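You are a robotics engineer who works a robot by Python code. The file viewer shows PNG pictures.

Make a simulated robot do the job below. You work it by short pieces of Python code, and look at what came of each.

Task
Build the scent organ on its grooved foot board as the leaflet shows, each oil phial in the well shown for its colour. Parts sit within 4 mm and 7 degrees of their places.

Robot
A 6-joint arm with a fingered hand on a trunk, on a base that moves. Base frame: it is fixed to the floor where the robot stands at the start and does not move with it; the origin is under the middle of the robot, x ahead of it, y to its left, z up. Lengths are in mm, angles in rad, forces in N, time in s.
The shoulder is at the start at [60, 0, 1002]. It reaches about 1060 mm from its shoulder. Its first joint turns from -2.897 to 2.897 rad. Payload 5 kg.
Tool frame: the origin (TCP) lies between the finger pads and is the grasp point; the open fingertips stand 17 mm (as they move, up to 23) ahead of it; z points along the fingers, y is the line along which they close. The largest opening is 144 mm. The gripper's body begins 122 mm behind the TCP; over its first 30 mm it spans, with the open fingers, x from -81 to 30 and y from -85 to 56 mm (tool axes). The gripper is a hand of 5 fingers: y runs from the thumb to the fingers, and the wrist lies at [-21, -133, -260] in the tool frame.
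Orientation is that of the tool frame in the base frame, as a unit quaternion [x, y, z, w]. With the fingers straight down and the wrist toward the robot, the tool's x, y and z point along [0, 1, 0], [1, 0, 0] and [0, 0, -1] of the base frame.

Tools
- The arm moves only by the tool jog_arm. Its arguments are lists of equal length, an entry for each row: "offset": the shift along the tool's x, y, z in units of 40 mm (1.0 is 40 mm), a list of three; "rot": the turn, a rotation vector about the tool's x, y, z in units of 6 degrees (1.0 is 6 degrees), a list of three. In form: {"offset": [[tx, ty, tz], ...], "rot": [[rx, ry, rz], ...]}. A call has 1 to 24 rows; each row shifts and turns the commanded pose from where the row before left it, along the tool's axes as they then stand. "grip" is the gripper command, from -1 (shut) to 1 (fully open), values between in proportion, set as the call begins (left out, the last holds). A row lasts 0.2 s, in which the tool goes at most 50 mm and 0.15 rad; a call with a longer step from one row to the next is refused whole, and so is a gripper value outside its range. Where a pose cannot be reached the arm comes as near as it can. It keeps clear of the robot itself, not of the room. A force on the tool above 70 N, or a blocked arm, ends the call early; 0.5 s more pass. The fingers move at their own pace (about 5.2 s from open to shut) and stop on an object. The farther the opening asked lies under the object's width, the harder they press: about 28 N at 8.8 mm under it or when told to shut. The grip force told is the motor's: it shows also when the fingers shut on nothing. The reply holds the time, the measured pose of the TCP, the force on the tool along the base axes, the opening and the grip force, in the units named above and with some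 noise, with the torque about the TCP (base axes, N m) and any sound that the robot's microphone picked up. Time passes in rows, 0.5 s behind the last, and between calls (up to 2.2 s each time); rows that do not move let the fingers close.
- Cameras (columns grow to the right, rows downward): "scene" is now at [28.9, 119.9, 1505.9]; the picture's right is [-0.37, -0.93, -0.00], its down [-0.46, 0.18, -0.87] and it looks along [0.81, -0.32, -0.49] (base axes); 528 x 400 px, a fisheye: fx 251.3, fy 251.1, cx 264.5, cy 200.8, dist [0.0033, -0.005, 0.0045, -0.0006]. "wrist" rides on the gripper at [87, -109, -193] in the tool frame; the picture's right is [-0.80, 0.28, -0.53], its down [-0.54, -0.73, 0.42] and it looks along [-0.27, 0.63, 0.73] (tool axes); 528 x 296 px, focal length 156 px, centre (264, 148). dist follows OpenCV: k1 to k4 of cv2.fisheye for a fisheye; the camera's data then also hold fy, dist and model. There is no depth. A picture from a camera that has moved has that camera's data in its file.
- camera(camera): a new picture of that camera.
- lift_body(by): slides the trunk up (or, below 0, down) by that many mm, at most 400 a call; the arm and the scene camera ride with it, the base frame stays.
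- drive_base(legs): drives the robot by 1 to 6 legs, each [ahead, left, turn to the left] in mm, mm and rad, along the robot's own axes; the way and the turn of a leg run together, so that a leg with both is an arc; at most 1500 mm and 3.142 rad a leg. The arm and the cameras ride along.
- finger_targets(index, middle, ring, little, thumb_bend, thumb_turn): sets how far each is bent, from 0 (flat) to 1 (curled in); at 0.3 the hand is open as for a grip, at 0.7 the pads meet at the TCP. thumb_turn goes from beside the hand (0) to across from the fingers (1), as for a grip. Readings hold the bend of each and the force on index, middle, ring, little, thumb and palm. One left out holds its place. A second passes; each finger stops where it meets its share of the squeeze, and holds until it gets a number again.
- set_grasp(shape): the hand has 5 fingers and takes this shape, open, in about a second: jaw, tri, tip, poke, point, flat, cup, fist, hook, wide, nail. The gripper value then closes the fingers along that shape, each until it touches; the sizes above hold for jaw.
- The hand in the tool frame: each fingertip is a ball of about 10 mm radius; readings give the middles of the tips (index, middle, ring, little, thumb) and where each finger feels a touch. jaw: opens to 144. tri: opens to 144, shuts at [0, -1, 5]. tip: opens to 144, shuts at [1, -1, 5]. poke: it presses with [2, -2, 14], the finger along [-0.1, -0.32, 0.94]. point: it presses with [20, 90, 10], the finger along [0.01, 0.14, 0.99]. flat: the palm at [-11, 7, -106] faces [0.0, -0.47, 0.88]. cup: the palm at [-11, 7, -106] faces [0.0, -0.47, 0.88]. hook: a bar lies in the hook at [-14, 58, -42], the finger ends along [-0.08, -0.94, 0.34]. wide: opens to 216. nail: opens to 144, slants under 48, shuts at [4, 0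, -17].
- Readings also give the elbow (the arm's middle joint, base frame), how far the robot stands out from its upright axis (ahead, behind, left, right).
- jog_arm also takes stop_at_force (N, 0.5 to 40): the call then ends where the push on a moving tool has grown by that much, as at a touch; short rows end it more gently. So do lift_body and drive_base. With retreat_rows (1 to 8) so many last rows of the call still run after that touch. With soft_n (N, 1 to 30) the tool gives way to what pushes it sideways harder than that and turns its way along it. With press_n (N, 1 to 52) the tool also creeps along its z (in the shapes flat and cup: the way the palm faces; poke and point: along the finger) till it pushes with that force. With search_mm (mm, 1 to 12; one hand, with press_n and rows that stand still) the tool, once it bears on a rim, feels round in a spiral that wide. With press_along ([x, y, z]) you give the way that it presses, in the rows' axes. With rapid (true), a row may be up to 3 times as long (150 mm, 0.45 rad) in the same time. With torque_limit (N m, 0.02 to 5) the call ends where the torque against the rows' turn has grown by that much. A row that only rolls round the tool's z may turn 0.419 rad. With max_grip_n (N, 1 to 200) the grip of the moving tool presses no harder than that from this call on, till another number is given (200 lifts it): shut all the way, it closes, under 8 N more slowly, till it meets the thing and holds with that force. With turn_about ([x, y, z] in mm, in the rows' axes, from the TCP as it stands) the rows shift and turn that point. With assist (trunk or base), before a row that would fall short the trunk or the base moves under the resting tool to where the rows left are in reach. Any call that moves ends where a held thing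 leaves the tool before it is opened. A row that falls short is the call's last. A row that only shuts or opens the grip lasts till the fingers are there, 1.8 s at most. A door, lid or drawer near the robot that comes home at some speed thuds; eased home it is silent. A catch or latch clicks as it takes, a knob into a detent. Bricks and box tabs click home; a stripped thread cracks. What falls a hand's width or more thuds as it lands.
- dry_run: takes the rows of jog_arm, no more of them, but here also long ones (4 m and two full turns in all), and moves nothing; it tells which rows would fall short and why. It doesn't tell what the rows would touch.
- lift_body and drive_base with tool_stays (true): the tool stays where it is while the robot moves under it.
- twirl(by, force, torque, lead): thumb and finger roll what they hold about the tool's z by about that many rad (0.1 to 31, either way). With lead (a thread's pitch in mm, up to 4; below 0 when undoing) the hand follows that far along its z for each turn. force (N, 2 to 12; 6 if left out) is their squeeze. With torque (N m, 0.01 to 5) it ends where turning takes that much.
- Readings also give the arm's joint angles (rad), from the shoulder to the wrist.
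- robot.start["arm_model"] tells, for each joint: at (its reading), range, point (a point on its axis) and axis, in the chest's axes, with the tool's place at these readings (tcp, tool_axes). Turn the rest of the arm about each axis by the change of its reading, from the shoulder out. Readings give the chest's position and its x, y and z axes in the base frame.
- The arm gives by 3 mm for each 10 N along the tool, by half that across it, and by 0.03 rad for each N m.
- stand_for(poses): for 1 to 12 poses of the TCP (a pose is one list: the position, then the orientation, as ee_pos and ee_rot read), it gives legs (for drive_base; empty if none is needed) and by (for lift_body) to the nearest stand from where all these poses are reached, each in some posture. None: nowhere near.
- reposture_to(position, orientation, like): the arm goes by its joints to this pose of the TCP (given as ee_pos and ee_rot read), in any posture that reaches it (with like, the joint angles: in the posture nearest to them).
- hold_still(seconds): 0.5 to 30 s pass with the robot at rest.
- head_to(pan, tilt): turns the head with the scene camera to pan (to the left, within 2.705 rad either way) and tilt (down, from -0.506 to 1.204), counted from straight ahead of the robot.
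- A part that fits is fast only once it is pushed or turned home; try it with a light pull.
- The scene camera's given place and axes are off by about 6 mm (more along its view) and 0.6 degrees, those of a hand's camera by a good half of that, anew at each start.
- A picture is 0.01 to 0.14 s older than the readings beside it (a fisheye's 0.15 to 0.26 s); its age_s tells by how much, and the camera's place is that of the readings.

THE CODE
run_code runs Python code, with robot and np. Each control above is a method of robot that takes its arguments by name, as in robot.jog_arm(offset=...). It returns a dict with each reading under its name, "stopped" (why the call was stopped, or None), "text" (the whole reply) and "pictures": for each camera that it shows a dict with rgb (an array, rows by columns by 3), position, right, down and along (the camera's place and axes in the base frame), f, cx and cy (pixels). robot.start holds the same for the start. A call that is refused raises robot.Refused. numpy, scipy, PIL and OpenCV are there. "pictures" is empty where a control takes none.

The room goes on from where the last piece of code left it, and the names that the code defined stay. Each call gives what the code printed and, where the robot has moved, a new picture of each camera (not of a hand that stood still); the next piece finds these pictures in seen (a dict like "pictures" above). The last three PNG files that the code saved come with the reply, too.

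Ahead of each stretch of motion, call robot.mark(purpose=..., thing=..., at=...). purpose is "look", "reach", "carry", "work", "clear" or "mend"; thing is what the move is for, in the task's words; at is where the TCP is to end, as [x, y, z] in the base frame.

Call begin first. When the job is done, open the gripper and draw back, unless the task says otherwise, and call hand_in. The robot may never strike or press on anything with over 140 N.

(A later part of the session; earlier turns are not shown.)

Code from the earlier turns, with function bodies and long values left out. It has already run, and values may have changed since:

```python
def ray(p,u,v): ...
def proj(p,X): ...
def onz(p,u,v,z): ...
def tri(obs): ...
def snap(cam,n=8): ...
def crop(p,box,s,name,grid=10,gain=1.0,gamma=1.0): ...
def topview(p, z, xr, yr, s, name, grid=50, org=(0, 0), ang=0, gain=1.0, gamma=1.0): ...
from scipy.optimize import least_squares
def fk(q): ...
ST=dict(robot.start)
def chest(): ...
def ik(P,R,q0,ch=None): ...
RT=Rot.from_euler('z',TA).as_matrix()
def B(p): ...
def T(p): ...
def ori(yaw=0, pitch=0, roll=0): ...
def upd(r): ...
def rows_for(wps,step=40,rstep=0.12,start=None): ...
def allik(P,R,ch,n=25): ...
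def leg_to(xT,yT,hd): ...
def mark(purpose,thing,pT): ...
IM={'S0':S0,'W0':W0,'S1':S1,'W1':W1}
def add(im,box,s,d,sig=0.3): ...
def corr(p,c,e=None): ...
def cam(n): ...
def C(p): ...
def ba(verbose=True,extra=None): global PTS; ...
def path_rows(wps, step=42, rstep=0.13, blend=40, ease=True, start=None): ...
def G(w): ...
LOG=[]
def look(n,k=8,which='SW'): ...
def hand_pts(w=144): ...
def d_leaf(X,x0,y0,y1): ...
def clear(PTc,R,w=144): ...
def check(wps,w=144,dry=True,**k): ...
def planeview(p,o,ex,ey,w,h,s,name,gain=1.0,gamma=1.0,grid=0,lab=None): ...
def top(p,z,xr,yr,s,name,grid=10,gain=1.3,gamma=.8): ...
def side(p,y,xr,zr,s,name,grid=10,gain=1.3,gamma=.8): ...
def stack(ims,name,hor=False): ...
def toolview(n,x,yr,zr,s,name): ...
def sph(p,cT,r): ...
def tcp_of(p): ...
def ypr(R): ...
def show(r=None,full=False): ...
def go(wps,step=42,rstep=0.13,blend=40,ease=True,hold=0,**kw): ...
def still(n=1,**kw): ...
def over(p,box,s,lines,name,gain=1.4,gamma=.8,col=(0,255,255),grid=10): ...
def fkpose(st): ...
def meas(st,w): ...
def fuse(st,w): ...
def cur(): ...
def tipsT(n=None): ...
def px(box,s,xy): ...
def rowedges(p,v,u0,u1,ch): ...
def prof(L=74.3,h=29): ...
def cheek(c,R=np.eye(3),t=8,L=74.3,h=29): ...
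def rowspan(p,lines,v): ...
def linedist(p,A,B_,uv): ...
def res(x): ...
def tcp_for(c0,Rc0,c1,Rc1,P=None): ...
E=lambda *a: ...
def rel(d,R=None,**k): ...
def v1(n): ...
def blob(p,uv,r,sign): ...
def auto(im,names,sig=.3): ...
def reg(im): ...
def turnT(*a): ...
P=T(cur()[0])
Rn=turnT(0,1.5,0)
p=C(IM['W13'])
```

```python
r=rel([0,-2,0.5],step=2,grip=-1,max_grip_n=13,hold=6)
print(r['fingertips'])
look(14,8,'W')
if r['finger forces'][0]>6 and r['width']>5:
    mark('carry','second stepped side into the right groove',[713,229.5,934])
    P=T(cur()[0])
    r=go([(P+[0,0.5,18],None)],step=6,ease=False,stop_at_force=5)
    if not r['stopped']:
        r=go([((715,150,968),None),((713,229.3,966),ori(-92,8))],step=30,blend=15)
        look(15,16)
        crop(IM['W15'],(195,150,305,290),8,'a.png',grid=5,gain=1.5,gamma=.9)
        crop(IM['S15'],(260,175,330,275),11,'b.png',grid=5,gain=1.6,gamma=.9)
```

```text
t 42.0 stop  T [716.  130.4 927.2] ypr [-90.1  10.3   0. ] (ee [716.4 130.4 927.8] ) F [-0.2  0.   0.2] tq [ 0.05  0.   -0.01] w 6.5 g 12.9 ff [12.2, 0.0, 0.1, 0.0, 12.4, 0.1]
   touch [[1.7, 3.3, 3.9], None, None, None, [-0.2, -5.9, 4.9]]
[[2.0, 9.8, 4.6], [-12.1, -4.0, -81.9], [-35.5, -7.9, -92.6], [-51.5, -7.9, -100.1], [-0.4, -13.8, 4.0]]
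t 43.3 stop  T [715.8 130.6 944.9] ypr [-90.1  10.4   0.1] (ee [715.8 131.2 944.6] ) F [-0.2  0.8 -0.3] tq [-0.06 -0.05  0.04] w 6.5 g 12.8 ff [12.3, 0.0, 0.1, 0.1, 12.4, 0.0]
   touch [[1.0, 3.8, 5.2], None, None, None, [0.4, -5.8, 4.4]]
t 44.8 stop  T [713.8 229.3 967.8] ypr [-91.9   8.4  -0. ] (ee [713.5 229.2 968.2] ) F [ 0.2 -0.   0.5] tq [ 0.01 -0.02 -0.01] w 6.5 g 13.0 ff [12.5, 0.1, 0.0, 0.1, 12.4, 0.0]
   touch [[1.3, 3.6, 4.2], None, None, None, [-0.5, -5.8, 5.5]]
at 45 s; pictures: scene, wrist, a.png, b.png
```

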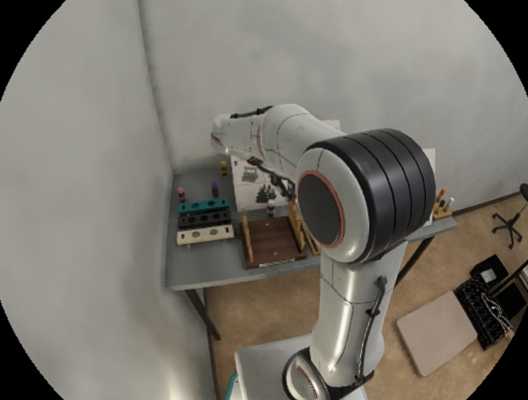

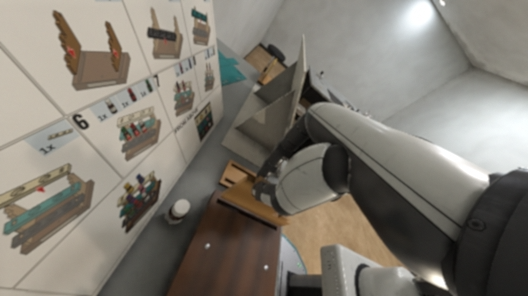

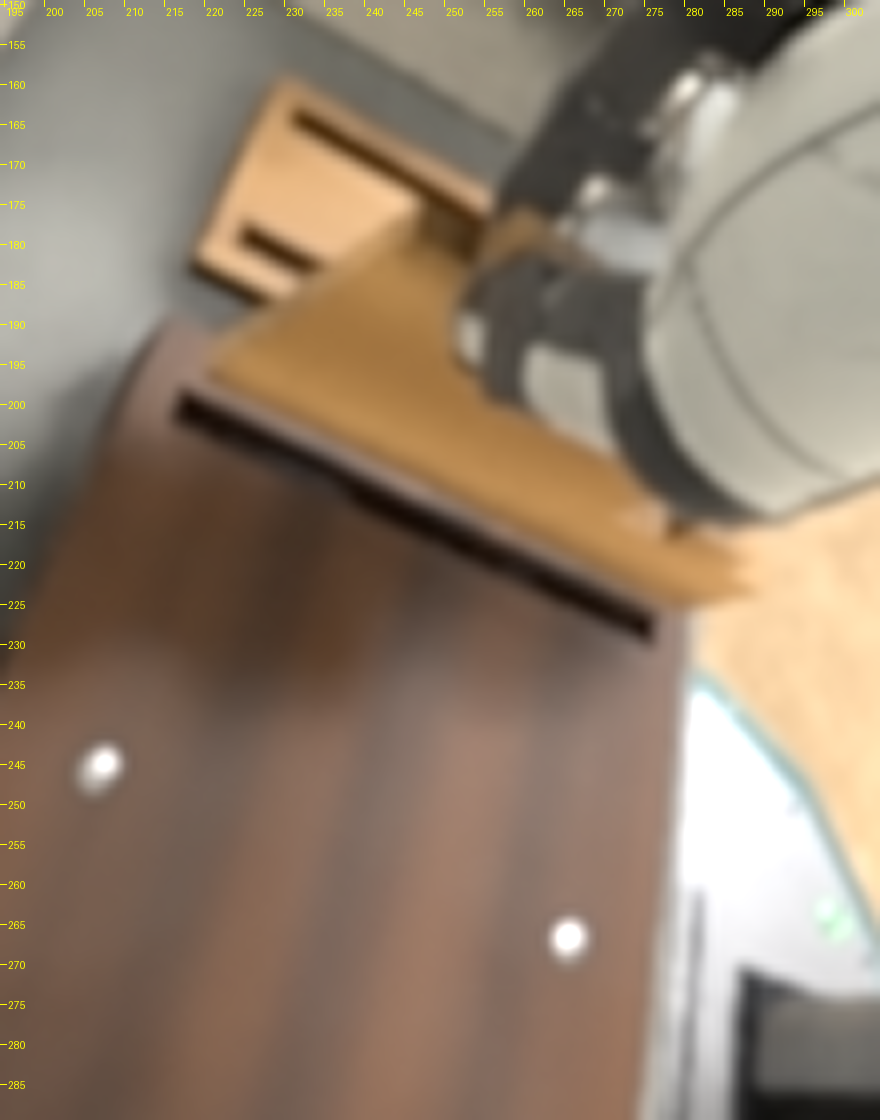

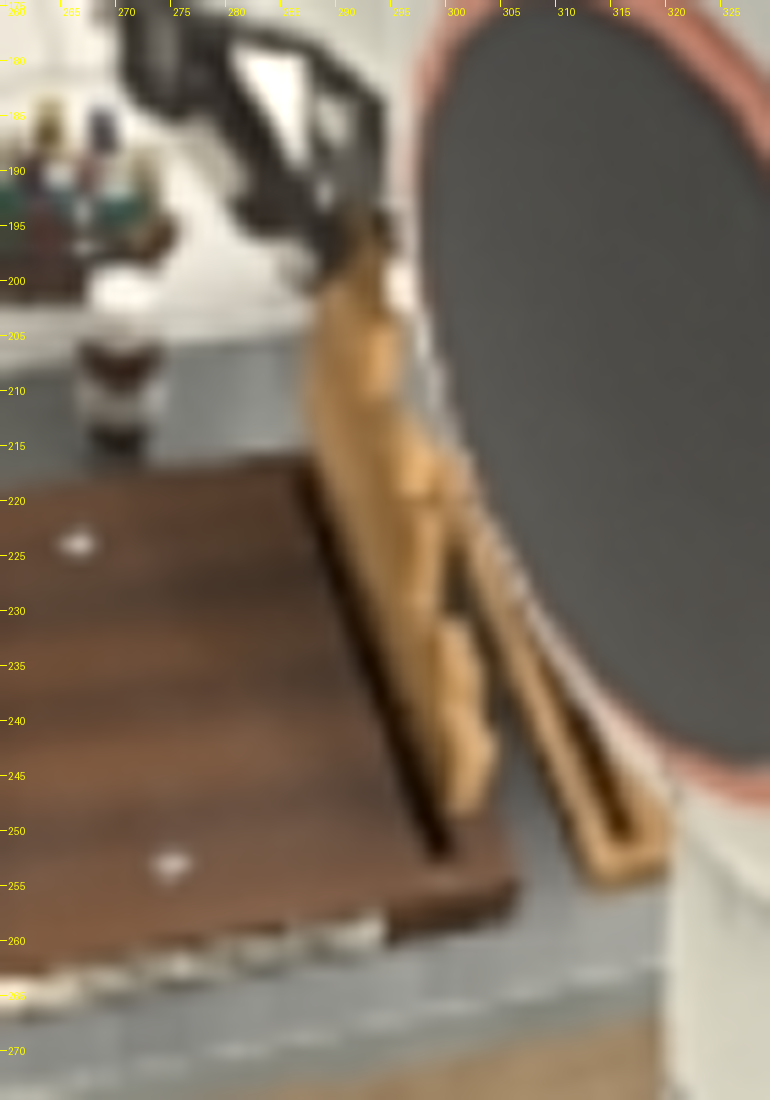

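```python
add('W15',(195,150),8,dict(sB=(101,769),sF=(568,939),gRB=(176,403),gRF=(654,631)))
add('S15',(260,175),11,dict(sB=(78,543),sF=(171,864),gRF=(443,861)));auto('S15',['cSR','tSR','cSL','tSL'])
reg('W15');reg('S15')
from scipy.ndimage import map_coordinates
def edgepts(p,A,B_,n,ch,rng=2.5,sign=0):
    out=[]; a,b=proj(p,B([A,B_])); d=(b-a)/np.linalg.norm(b-a); nr=np.array([-d[1],d[0]]); ts=np.arange(-rng,rng+.01,.05)
    for f in (np.arange(n)+.5)/n:
        c=proj(p,B(np.array(A)*(1-f)+np.array(B_)*f))[0]; pr=0
        for k in(-1,0,1):
            q=c+k*d+ts[:,None]*nr; pr=pr+map_coordinates(ch,[q[:,1],q[:,0]],order=3)
        g=np.gradient(pr); g=np.abs(g) if sign==0 else g*sign
        out.append(c+ts[g.argmax()]*nr)
    return out
pw,ps=cam('W15'),cam('S15'); mid=tipsT('W15')[[0,4]].mean(0); print(mid)
PW=[((1,4,0),(207,372),.6),((-1,4,0),(680,609),.8),((-1,4,1),(765,595),.8)]
EW=[px((195,150),8,q) for q in[(300,420),(450,490),(600,566)]]; ES=[px((260,175),11,q) for q in[(330,500),(385,640),(440,790)]]
def res(x):
    c=x[:3];R=E(*x[3:6]);L,h=x[6:8]; W=lambda q:c+R@q; r=[]
    for q,xy,s in [((L,4,0),(207,372),.6),((-L,4,0),(680,609),.8),((-L,4,h),(765,595),.8),((-58.5,4,h+14),(757,563),1),((L,-4,h+60),(420,208),.8),((58.5,-4,h+74),(524,208),1)]:
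        r+=list((proj(pw,B(W(q)))[0]-px((195,150),8,xy))/s)
    for q,xy,s in [((-L,0,0),(463,815),.5),((-41.5,0,h+14),(452,620),.6),((-L,0,h),(476,745),.8),((25,0,h+60),(384,345),1)]:
        r+=list((proj(ps,B(W(q)))[0]-px((260,175),11,xy))/s)
    for uv in EW: r.append(linedist(pw,W((L,4,0)),W((-L,4,0)),uv)/.5)
    for uv in ES: r.append(linedist(ps,W((L,4,0)),W((-L,4,0)),uv)/.6)
    g=R.T@(mid-c); r+=[(g[0]-51)/1.5,g[1]/.7,(g[2]-(h+74-9.3))/1.5,(L-74.2)/.7,(h-35)/2]
    return np.array(r)
x=np.array([665,230,862,0,0,0,74.2,35])
for it in range(2):
    s=least_squares(res,x,loss='soft_l1');x=s.x;Rc=E(*x[3:6]);print(x,np.sqrt(np.diag(np.linalg.inv(s.jac.T@s.jac))),s.fun.round(1))
    A_,B2=x[:3]+Rc@[60,4,0],x[:3]+Rc@[-66,4,0]
    EW=edgepts(pw,A_,B2,6,pw['f32'][...,0]-pw['f32'][...,2],1.5); ES=edgepts(ps,A_,B2,6,ps['f32'][...,0]-ps['f32'][...,2],1.5)
print('ends',x[:3]+Rc@[x[6],0,0],x[:3]+Rc@[-x[6],0,0])
over(pw,(200,155,305,245),9,cheek(x[:3],Rc,8,*x[6:8]),'a.png'); over(ps,(270,185,320,265),12,cheek(x[:3],Rc,8,*x[6:8]),'b.png')
```

```text
S15 cSR [ 0.36 -0.26]; S15 tSR [0.01 0.04]; S15 cSL [ 0.14 -0.18]; S15 tSL [ 0.16 -0.33]; 
[714.593 230.605 963.242]
[666.24  225.178 863.492  -3.107  -1.832   0.247  73.682  33.472] [0.824 0.876 1.688 0.704 0.586 0.551 0.618 1.843] [-0.3  0.   0.1 -0.1  0.2 -0.9  0.5 -0.8 -0.1 -1.3  0.1  0.5  0.3  0.2
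 -1.4  0.6 -0.2  0.4 -0.3 -1.2  0.2 -0.8 -0.5  0.9  0.2  0.1  0.4 -0.2
  0.1 -0.7 -0.8]
[666.291 225.704 862.844  -2.743  -1.872   0.3    73.662  34.02 ] [0.88  0.787 1.577 0.644 0.59  0.517 0.657 1.671] [-0.7  0.7 -0.2  0.2  0.2 -0.7  0.4 -0.7 -0.1 -1.2  0.1  0.5 -0.   0.5
 -1.6  0.6 -0.3  0.4 -0.3 -1.2  0.1  0.1 -0.   0.4  0.1  0.3  0.3  0.5
  0.1  0.3 -0.2 -2.4  0.4 -0.1  0.1 -0.8 -0.5]
ends [739.913 226.09  865.251] [592.669 225.318 860.438]
at 45 s; pictures: a.png, b.png
```

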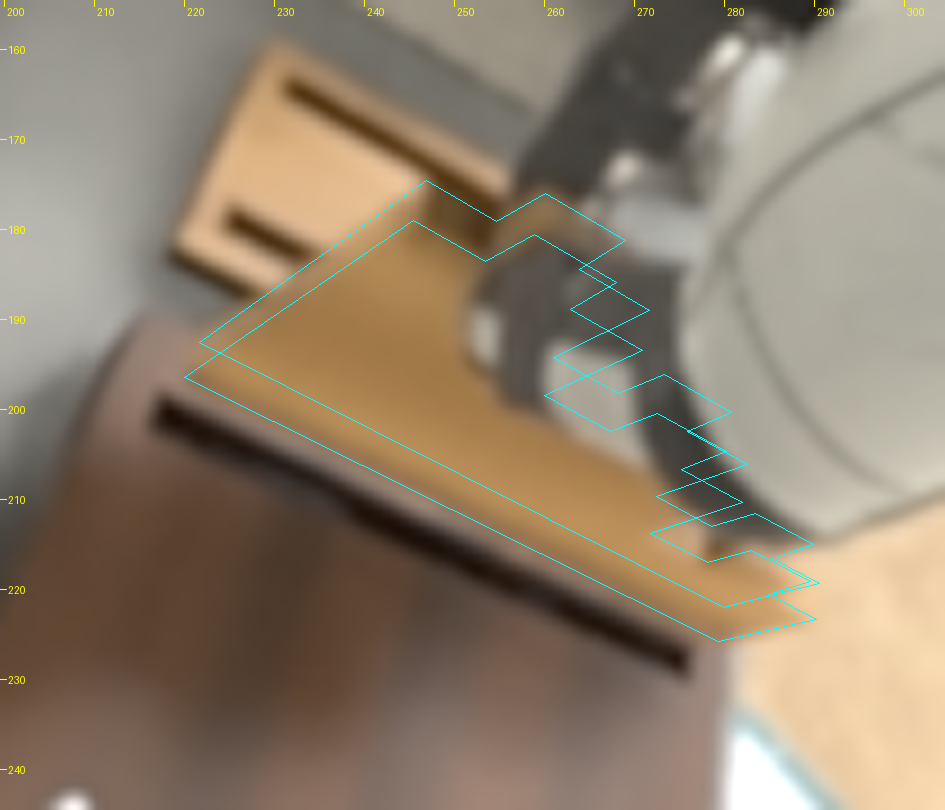

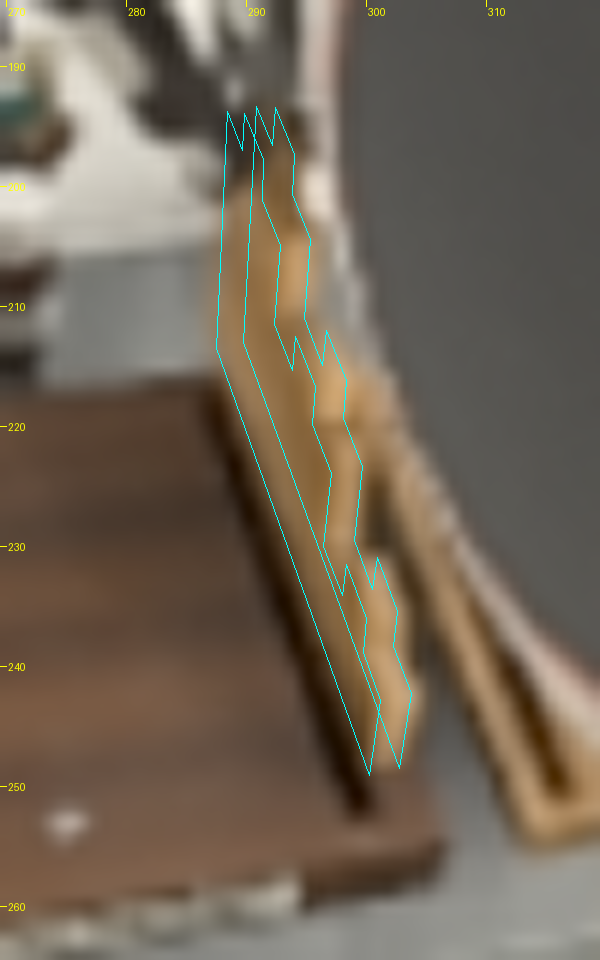

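```python
c1=np.array([664.4,230.2,851]);R1=E(0,-1.9,-.12)
tg=tcp_for(x[:3],Rc,c1,R1);print(tg[0],ypr(tg[1]))
r=go([tg],step=5,rstep=.025)
look(16,16)
auto('W16',['sF','sB']);reg('W16');auto('S16',['sF','sB','cSR','tSR','cSL','tSL']);reg('S16')
over(cam('W16'),(200,155,305,245),9,cheek(c1,R1,8,73.7,34),'a.png',grid=5); 
stack([crop(IM['S16'],(270,185,320,265),12,'/tmp/t.bmp',grid=5,gain=1.6,gamma=.9),over(cam('S16'),(270,185,320,265),12,cheek(c1,R1,8,73.7,34)+[[PTS['gRF'],PTS['gRB']]],None)],'b.png',True)
```

```text
[711.824 228.479 956.008] [-92.19    5.654  -0.111]
t 46.0 stop  T [711.4 228.1 955. ] ypr [-91.9   5.4  -0.1] (ee [712.3 228.6 956. ] ) F [ 0.   0.2 -1.3] tq [-0.   -0.03  0.  ] w 6.1 g 13.5 ff [11.6, 0.0, 0.1, 0.1, 11.6, 0.0]
   touch [[2.3, 3.4, 4.4], None, None, None, [0.7, -6.0, 5.0]]
W16 sF [ 0.54 -0.98]; W16 sB [ 1.16 -0.89]; 
S16 sF [ 0.21 -0.06]; S16 sB [-0.07 -0.13]; S16 cSR [ 0.38 -0.23]; S16 tSR [-0.02 -0.  ]; S16 cSL [ 0.08 -0.22]; S16 tSL [ 0.07 -0.36];
at 46 s; pictures: scene, wrist, a.png, b.png
```

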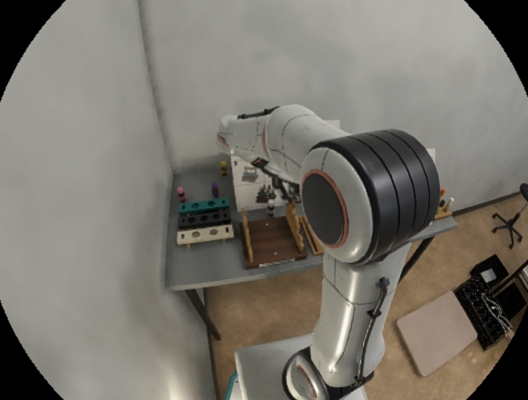

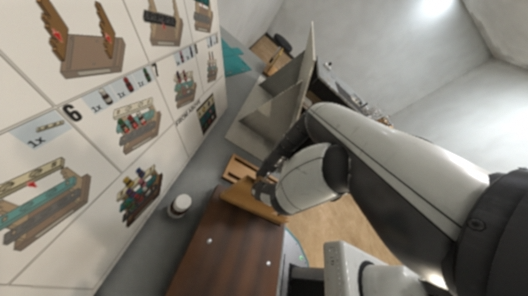

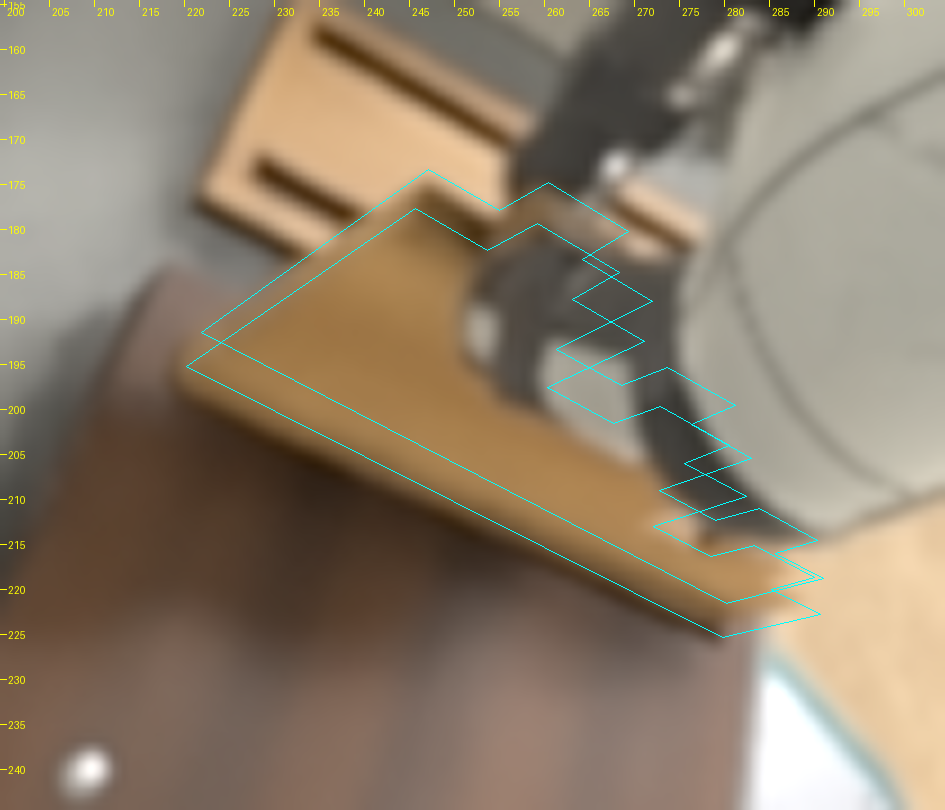

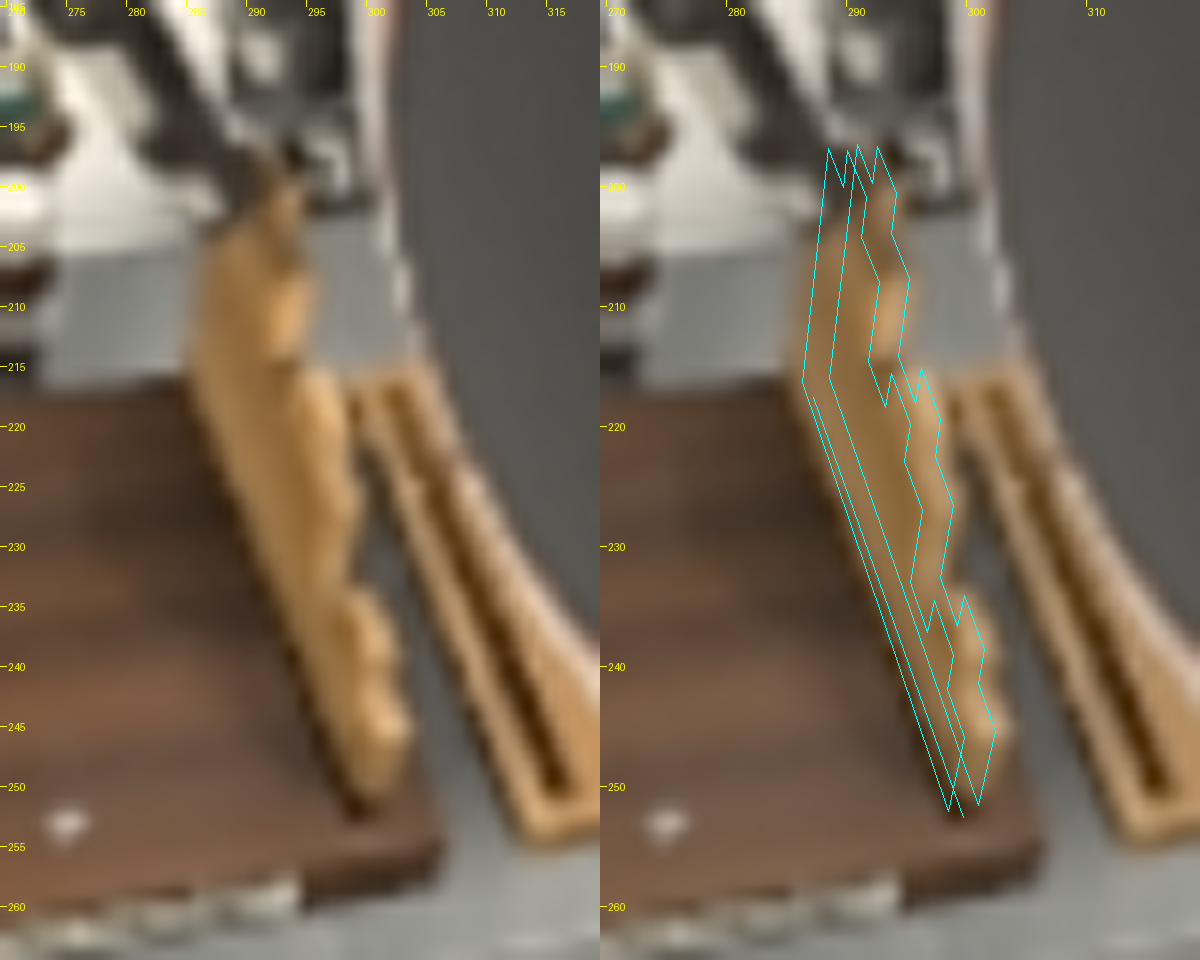

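```python
print(LOG[-2]['fingertips'],ST['fingertips'])
stack([crop(IM[n],(210,165,300,235),9,'/tmp/t.bmp',grid=5,gain=1.3) for n in('W15','W16')],'a.png')
crop(IM['S16'],(275,190,315,260),16,'b.png',grid=5,gain=1.6,gamma=.9)
```

```text
[[2.0, 9.8, 4.6], [-11.5, -2.2, -82.5], [-34.7, -7.5, -92.6], [-53.0, -8.2, -99.8], [-0.4, -13.8, 4.0]] [[3.4, 10.0, 6.4], [-11.5, -2.2, -82.5], [-34.4, -5.5, -93.1], [-53.0, -6.5, -101.2], [0.6, -13.4, 3.0]]
at 46 s; pictures: a.png, b.png
```

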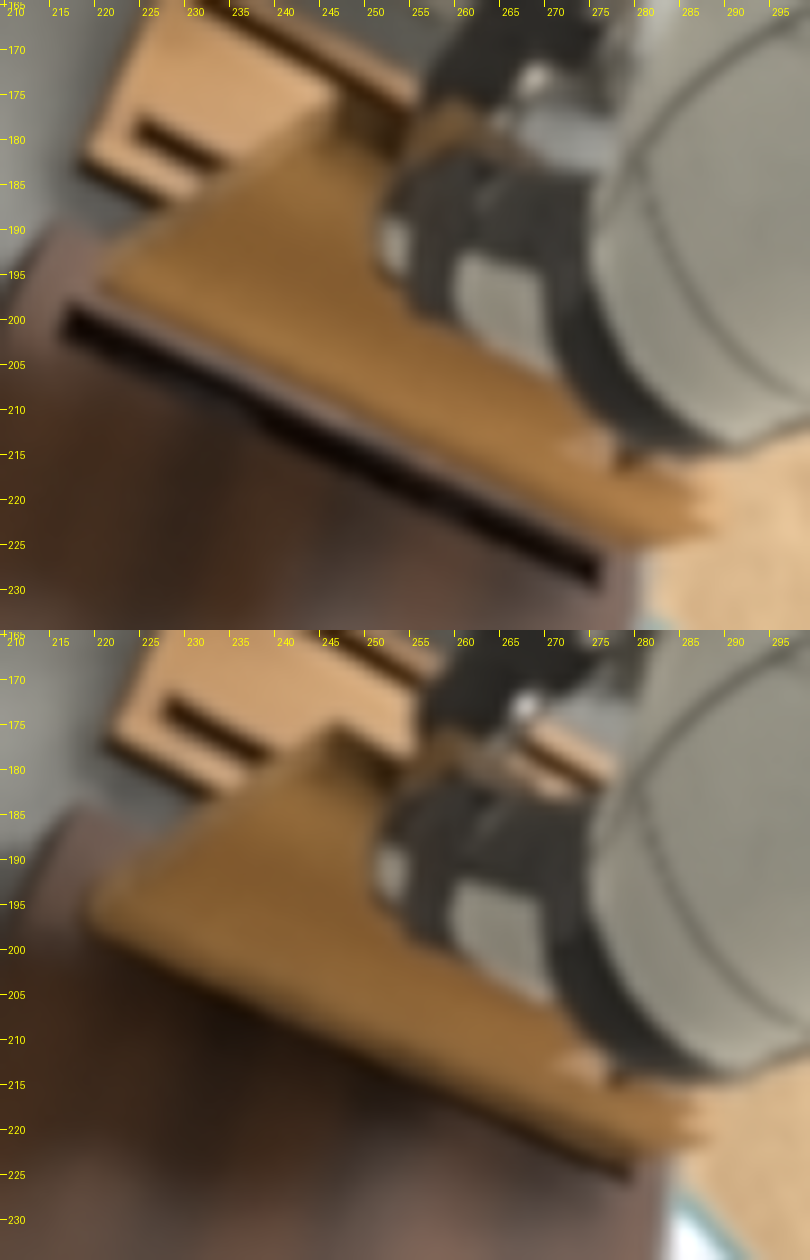

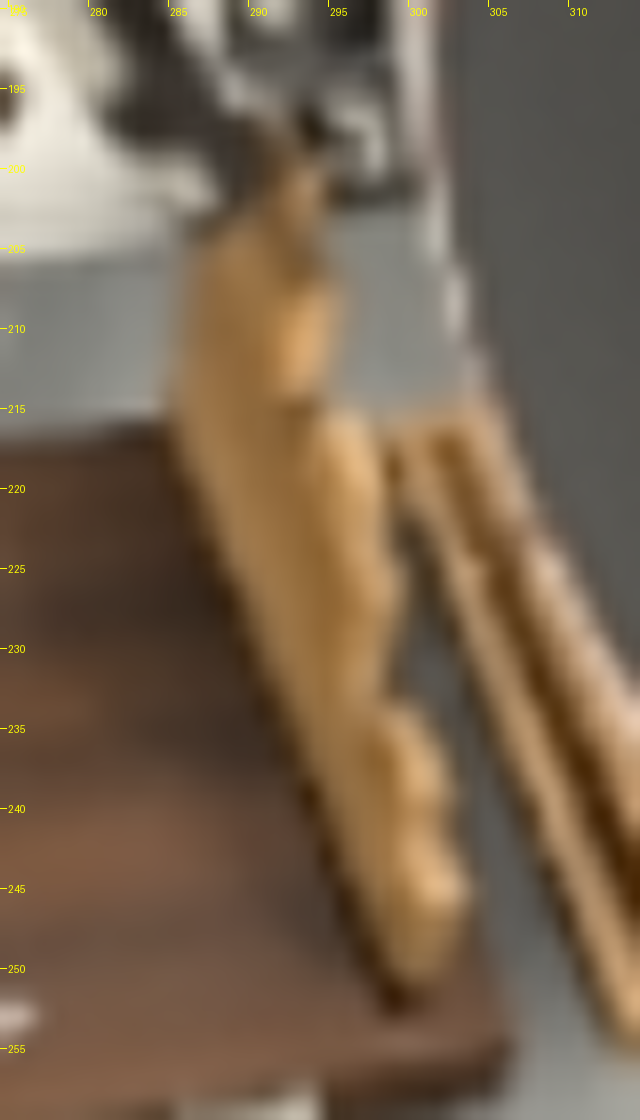

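```python
add('W16',(210,165),9,dict(gRF=(633,1170-630,.6)));reg('W16')
pw,ps=cam('W16'),cam('S16'); mid=tipsT('W16')[[0,4]].mean(0); print(mid)
def mkres(pw,ps,mid,PW,PS,gz=9.3):
    def res(x):
        c=x[:3];R=E(*x[3:6]);L,h=73.7,34; W=lambda q:c+R@q; r=[]
        for q,uv,s in PW: r+=list((proj(pw,B(W(q)))[0]-uv)/s)
        for q,uv,s in PS: r+=list((proj(ps,B(W(q)))[0]-uv)/s)
        for uv in EW: r.append(linedist(pw,W((L,4,0)),W((-L,4,0)),uv)/.5)
        for uv in ES: r.append(linedist(ps,W((L,4,0)),W((-L,4,0)),uv)/.6)
        g=R.T@(mid-c); r+=[(g[0]-51.5)/1.5,g[1]/.7,(g[2]-(h+74-gz))/1.5]
        return np.array(r)
    return res
L,h=73.7,34
PW=[(q,px((210,165),9,(a,b-630)),s) for q,(a,b),s in[((L,4,0),(86,926),.6),((-L,4,0),(632,1158),.8),((-L,4,h),(712,1138),.8),((L,-4,h+60),(338,722),.8),((58.5,-4,h+74),(455,735),1)]]
PS=[(q,px((275,190),16,xy),s) for q,xy,s in[((-L,0,0),(418,985),.5),((-41.5,0,h+14),(398,703),.6),((-L,0,h),(443,900),.8),((25,0,h+60),(303,340),1),((L,4,0),(168,420),.8)]]
EW=[];ES=[];x=np.r_[c1,0,-1.9,2]
for it in range(3):
    s=least_squares(mkres(pw,ps,mid,PW,PS),x,loss='soft_l1');x=s.x;Rc=E(*x[3:6]);print(x)
    A_,B2=x[:3]+Rc@[66,4,0],x[:3]+Rc@[-66,4,0]
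    EW=edgepts(pw,A_,B2,6,pw['f32'][...,0]-pw['f32'][...,2],1.5); ES=edgepts(ps,A_,B2,6,ps['f32'][...,0]-ps['f32'][...,2],1.5)
print(s.fun.round(1));print('ends',x[:3]+Rc@[L,0,0],x[:3]+Rc@[-L,0,0])
over(pw,(200,155,305,245),9,cheek(x[:3],Rc,8,L,h),'a.png'); over(ps,(270,185,320,265),12,cheek(x[:3],Rc,8,L,h),'b.png')
```

```text
[713.427 229.288 950.203]
[665.755 230.571 849.65    1.624  -2.718   2.948]
[665.768 230.572 849.54    1.654  -2.74    2.994]
[665.766 230.559 849.546   1.642  -2.738   2.987]
[-0.5 -0.3 -1.1  0.5  1.5 -0.5 -0.6 -0.7  0.  -1.1  0.1  1.3  0.3  1.6
  0.3 -0.2  0.9 -2.7  0.1  0.9  0.3  0.7  0.  -0.2 -0.4  1.2 -0.7 -0.4
 -0.4 -0.2 -0.4 -0.4  0.5 -1.3 -0.2]
ends [739.282 234.395 853.066] [592.25  226.723 846.026]
at 46 s; pictures: a.png, b.png
```

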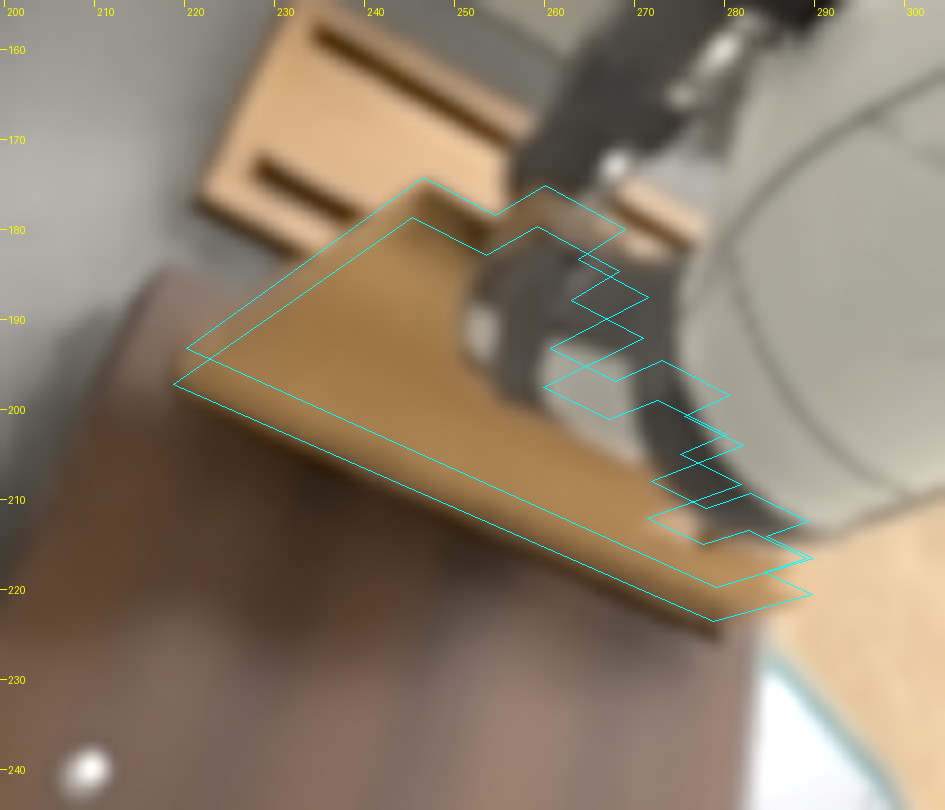

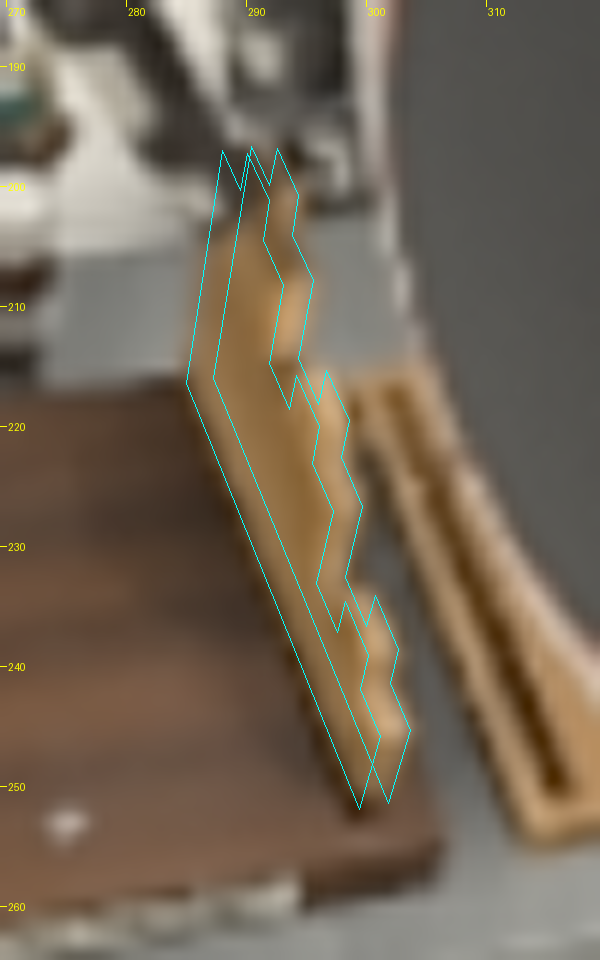

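```python
c1=np.array([664.8,230.2,851]);R1=E(0.2,-2.7,-.12)
tg=tcp_for(x[:3],Rc,c1,R1);print(tg[0],ypr(tg[1]))
r=go([tg],step=5,rstep=.03,ease=False);print(r['fingertips'])
look(17,16)
auto('W17',['sF','sB']);reg('W17');auto('S17',['sF','sB','cSR','tSR','cSL','tSL']);reg('S17')
stack([over(cam('W17'),(210,165,300,235),9,cheek(c1,R1,8,73.7,34),None,grid=5),crop(IM['W17'],(210,165,300,235),9,'/tmp/t.bmp',grid=5,gain=1.3)],'a.png')
stack([crop(IM['S17'],(270,185,320,265),12,'/tmp/t.bmp',grid=5,gain=1.6,gamma=.9),over(cam('S17'),(270,185,320,265),12,cheek(c1,R1,8,73.7,34)+[[PTS['gRF'],PTS['gRB']]],None)],'b.png',True)
```

```text
[710.298 227.872 956.558] [-95.061   6.815   0.013]
t 47.1 stop  T [709.3 228.4 956.9] ypr [-95.    6.7  -0.2] (ee [708.9 228.  958.1] ) F [ 0.4  1.2 -0.2] tq [ 0.04 -0.01  0.03] w 6.1 g 13.0 ff [11.6, 0.0, 0.0, 0.1, 11.6, 0.1]
   touch [[2.3, 2.4, 3.9], None, None, None, [1.0, -6.7, 5.0]]
[[3.4, 10.0, 6.4], [-11.5, -2.2, -82.5], [-34.4, -5.5, -93.1], [-53.0, -6.5, -101.2], [0.6, -13.4, 3.0]]
W17 sF [-0.49 -0.15]; W17 sB [-0.28 -0.2 ]; 
S17 sF [ 0.2  -0.05]; S17 sB [-0.07 -0.13]; S17 cSR [ 0.38 -0.11]; S17 tSR [-0.09 -0.02]; S17 cSL [ 0.01 -0.2 ]; S17 tSL [ 0.08 -0.37];
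at 47 s; pictures: scene, wrist, a.png, b.png
```

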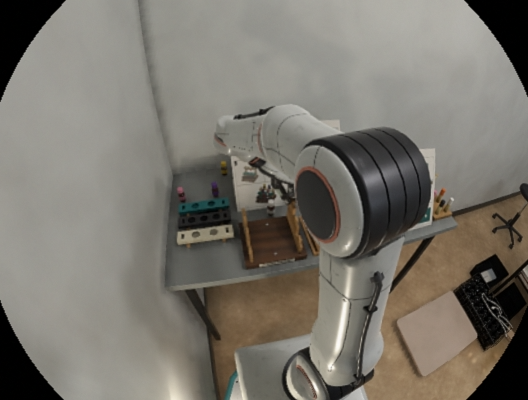

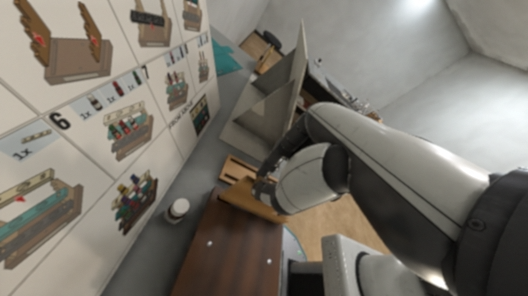

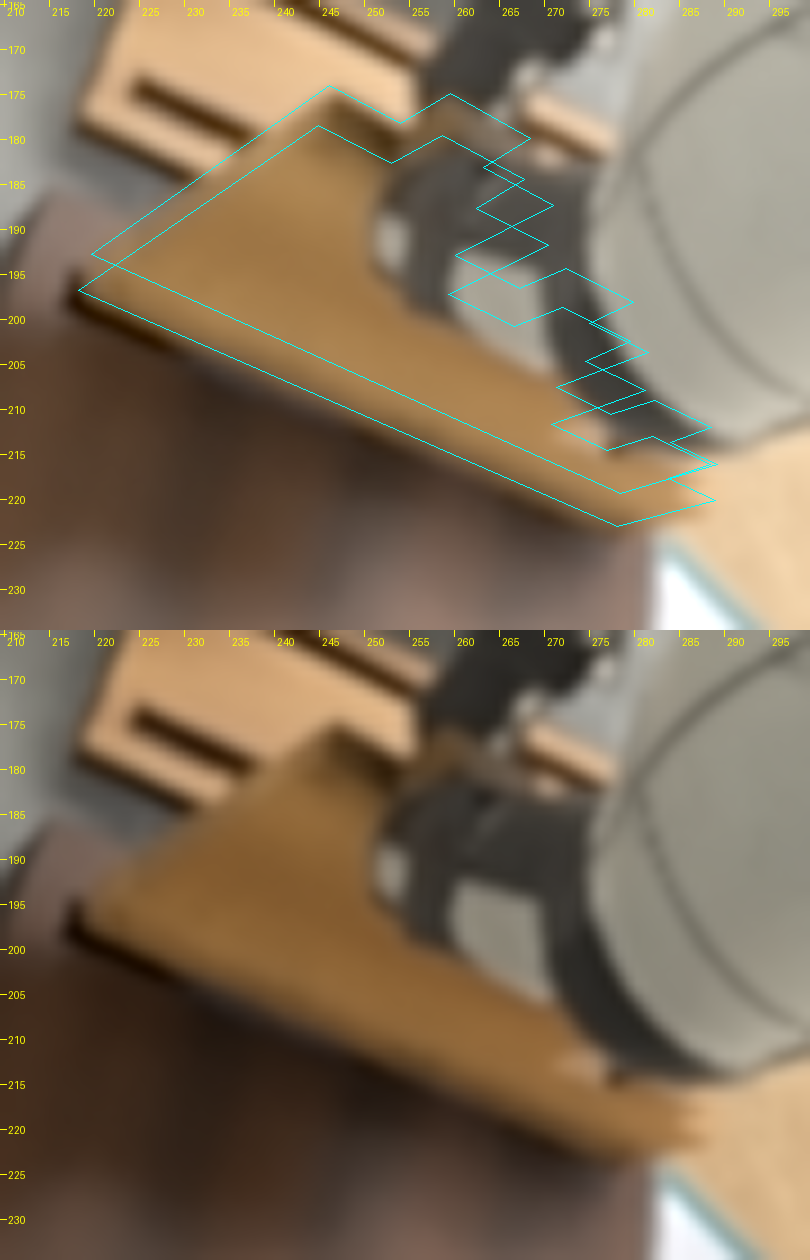

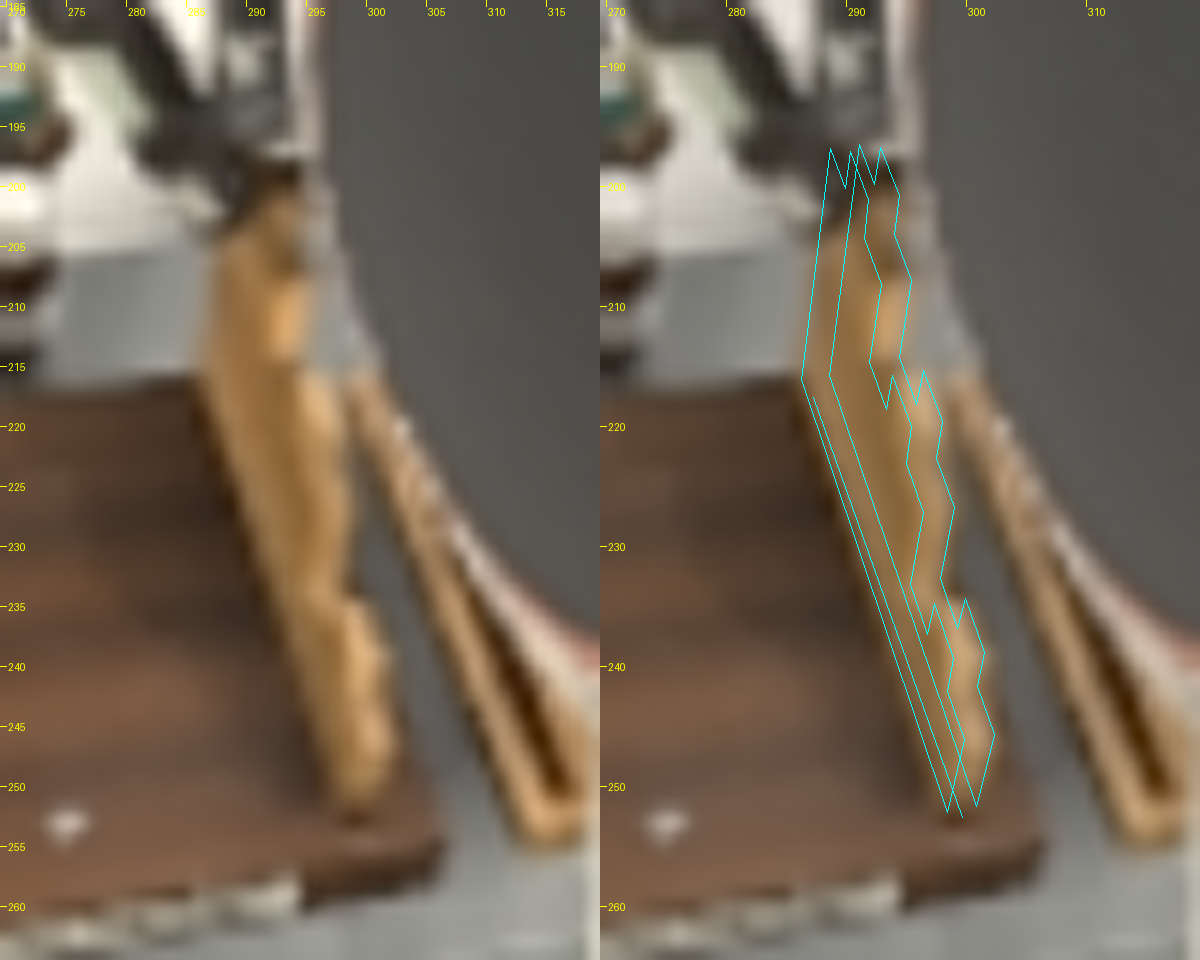

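```python
P=T(cur()[0])
r=go([(P+[0.7,-0.5,-1],None),(P+[0.7,-0.5,-15],None)],step=2,blend=1,ease=False,stop_at_force=3,hold=2);print(r['fingertips'])
def v2(n):
    look(n,12)
    crop(IM['W%s'%n],(210,165,300,235),9,'a.png',grid=5,gain=1.3)
    crop(IM['S%s'%n],(230,185,320,270),10,'b.png',grid=5,gain=1.6,gamma=.9)
v2(18)
```

```text
t 49.3 stop  T [710.5 227.9 942.1] ypr [-95.2   6.8   0. ] (ee [710.9 227.5 942.5] ) F [ 0.3  0.3 -0.8] tq [-0.01 -0.01  0.05] w 5.8 g 13.4 ff [11.5, 0.1, 0.1, 0.0, 11.4, 0.0]
   touch [[0.5, 2.9, 5.7], None, None, None, [1.3, -6.0, 5.9]]
[[2.9, 11.4, 6.0], [-11.5, -2.2, -82.5], [-34.4, -5.5, -93.1], [-53.0, -6.5, -101.2], [0.4, -13.6, 4.6]]
at 49 s; pictures: scene, wrist, a.png, b.png
```

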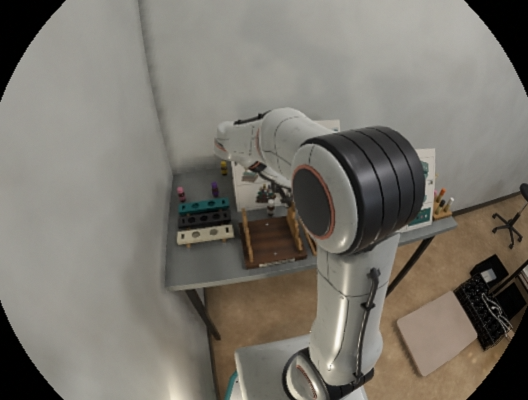

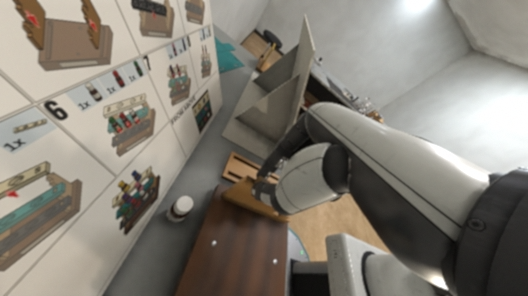

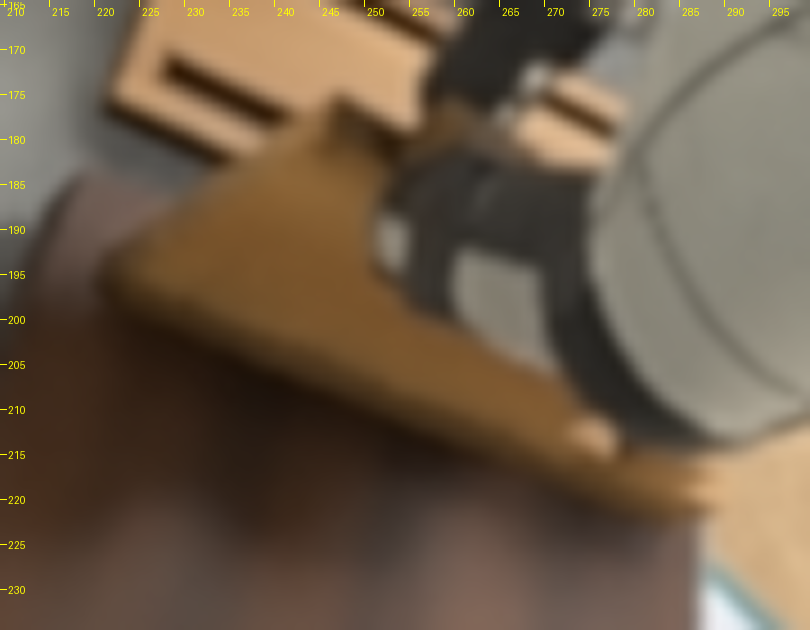

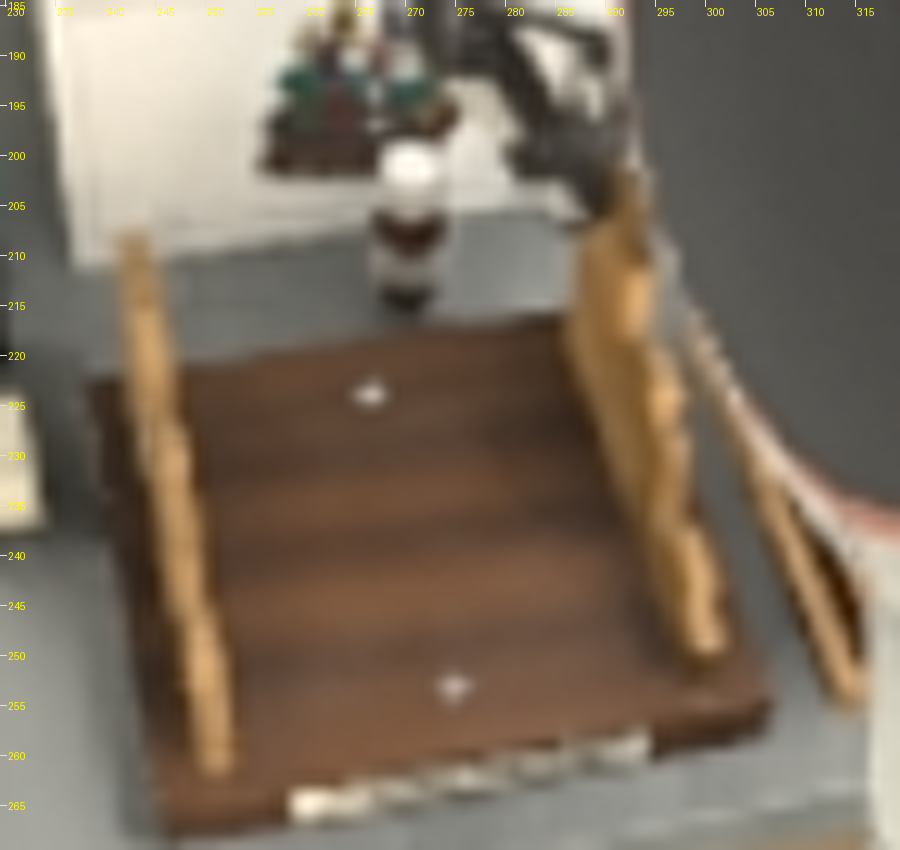

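```python
mark('work','second stepped side home in the right groove',[713.5,228,933])
P=T(cur()[0]);Rn=turnT(0,2,0)
r=go([(P+[3.2,0,-6],Rn),(P+[3.2,0,-16],Rn)],step=1.5,blend=1,ease=False,stop_at_force=7,hold=2)
v2(19)
```

```text
t 51.7 stop stopped in row 9: the force on the tool changed by as much as was asked; the commanded pose now lies on the row's line, as far along as the tool got T [714.5 227.4 933.6] ypr [-95.2   7.1  -1.9] (ee [714.3 227.8 933.5] ) F [1.7 0.4 0.2] tq [ 0.04 -0.02  0.03] w 5.6 g 12.4 ff [11.8, 0.0, 0.1, 0.1, 12.2, 0.0]
   touch [[0.7, 4.0, 5.4], None, None, None, [2.4, -5.9, 4.8]]
at 52 s; pictures: scene, wrist, a.png, b.png
```

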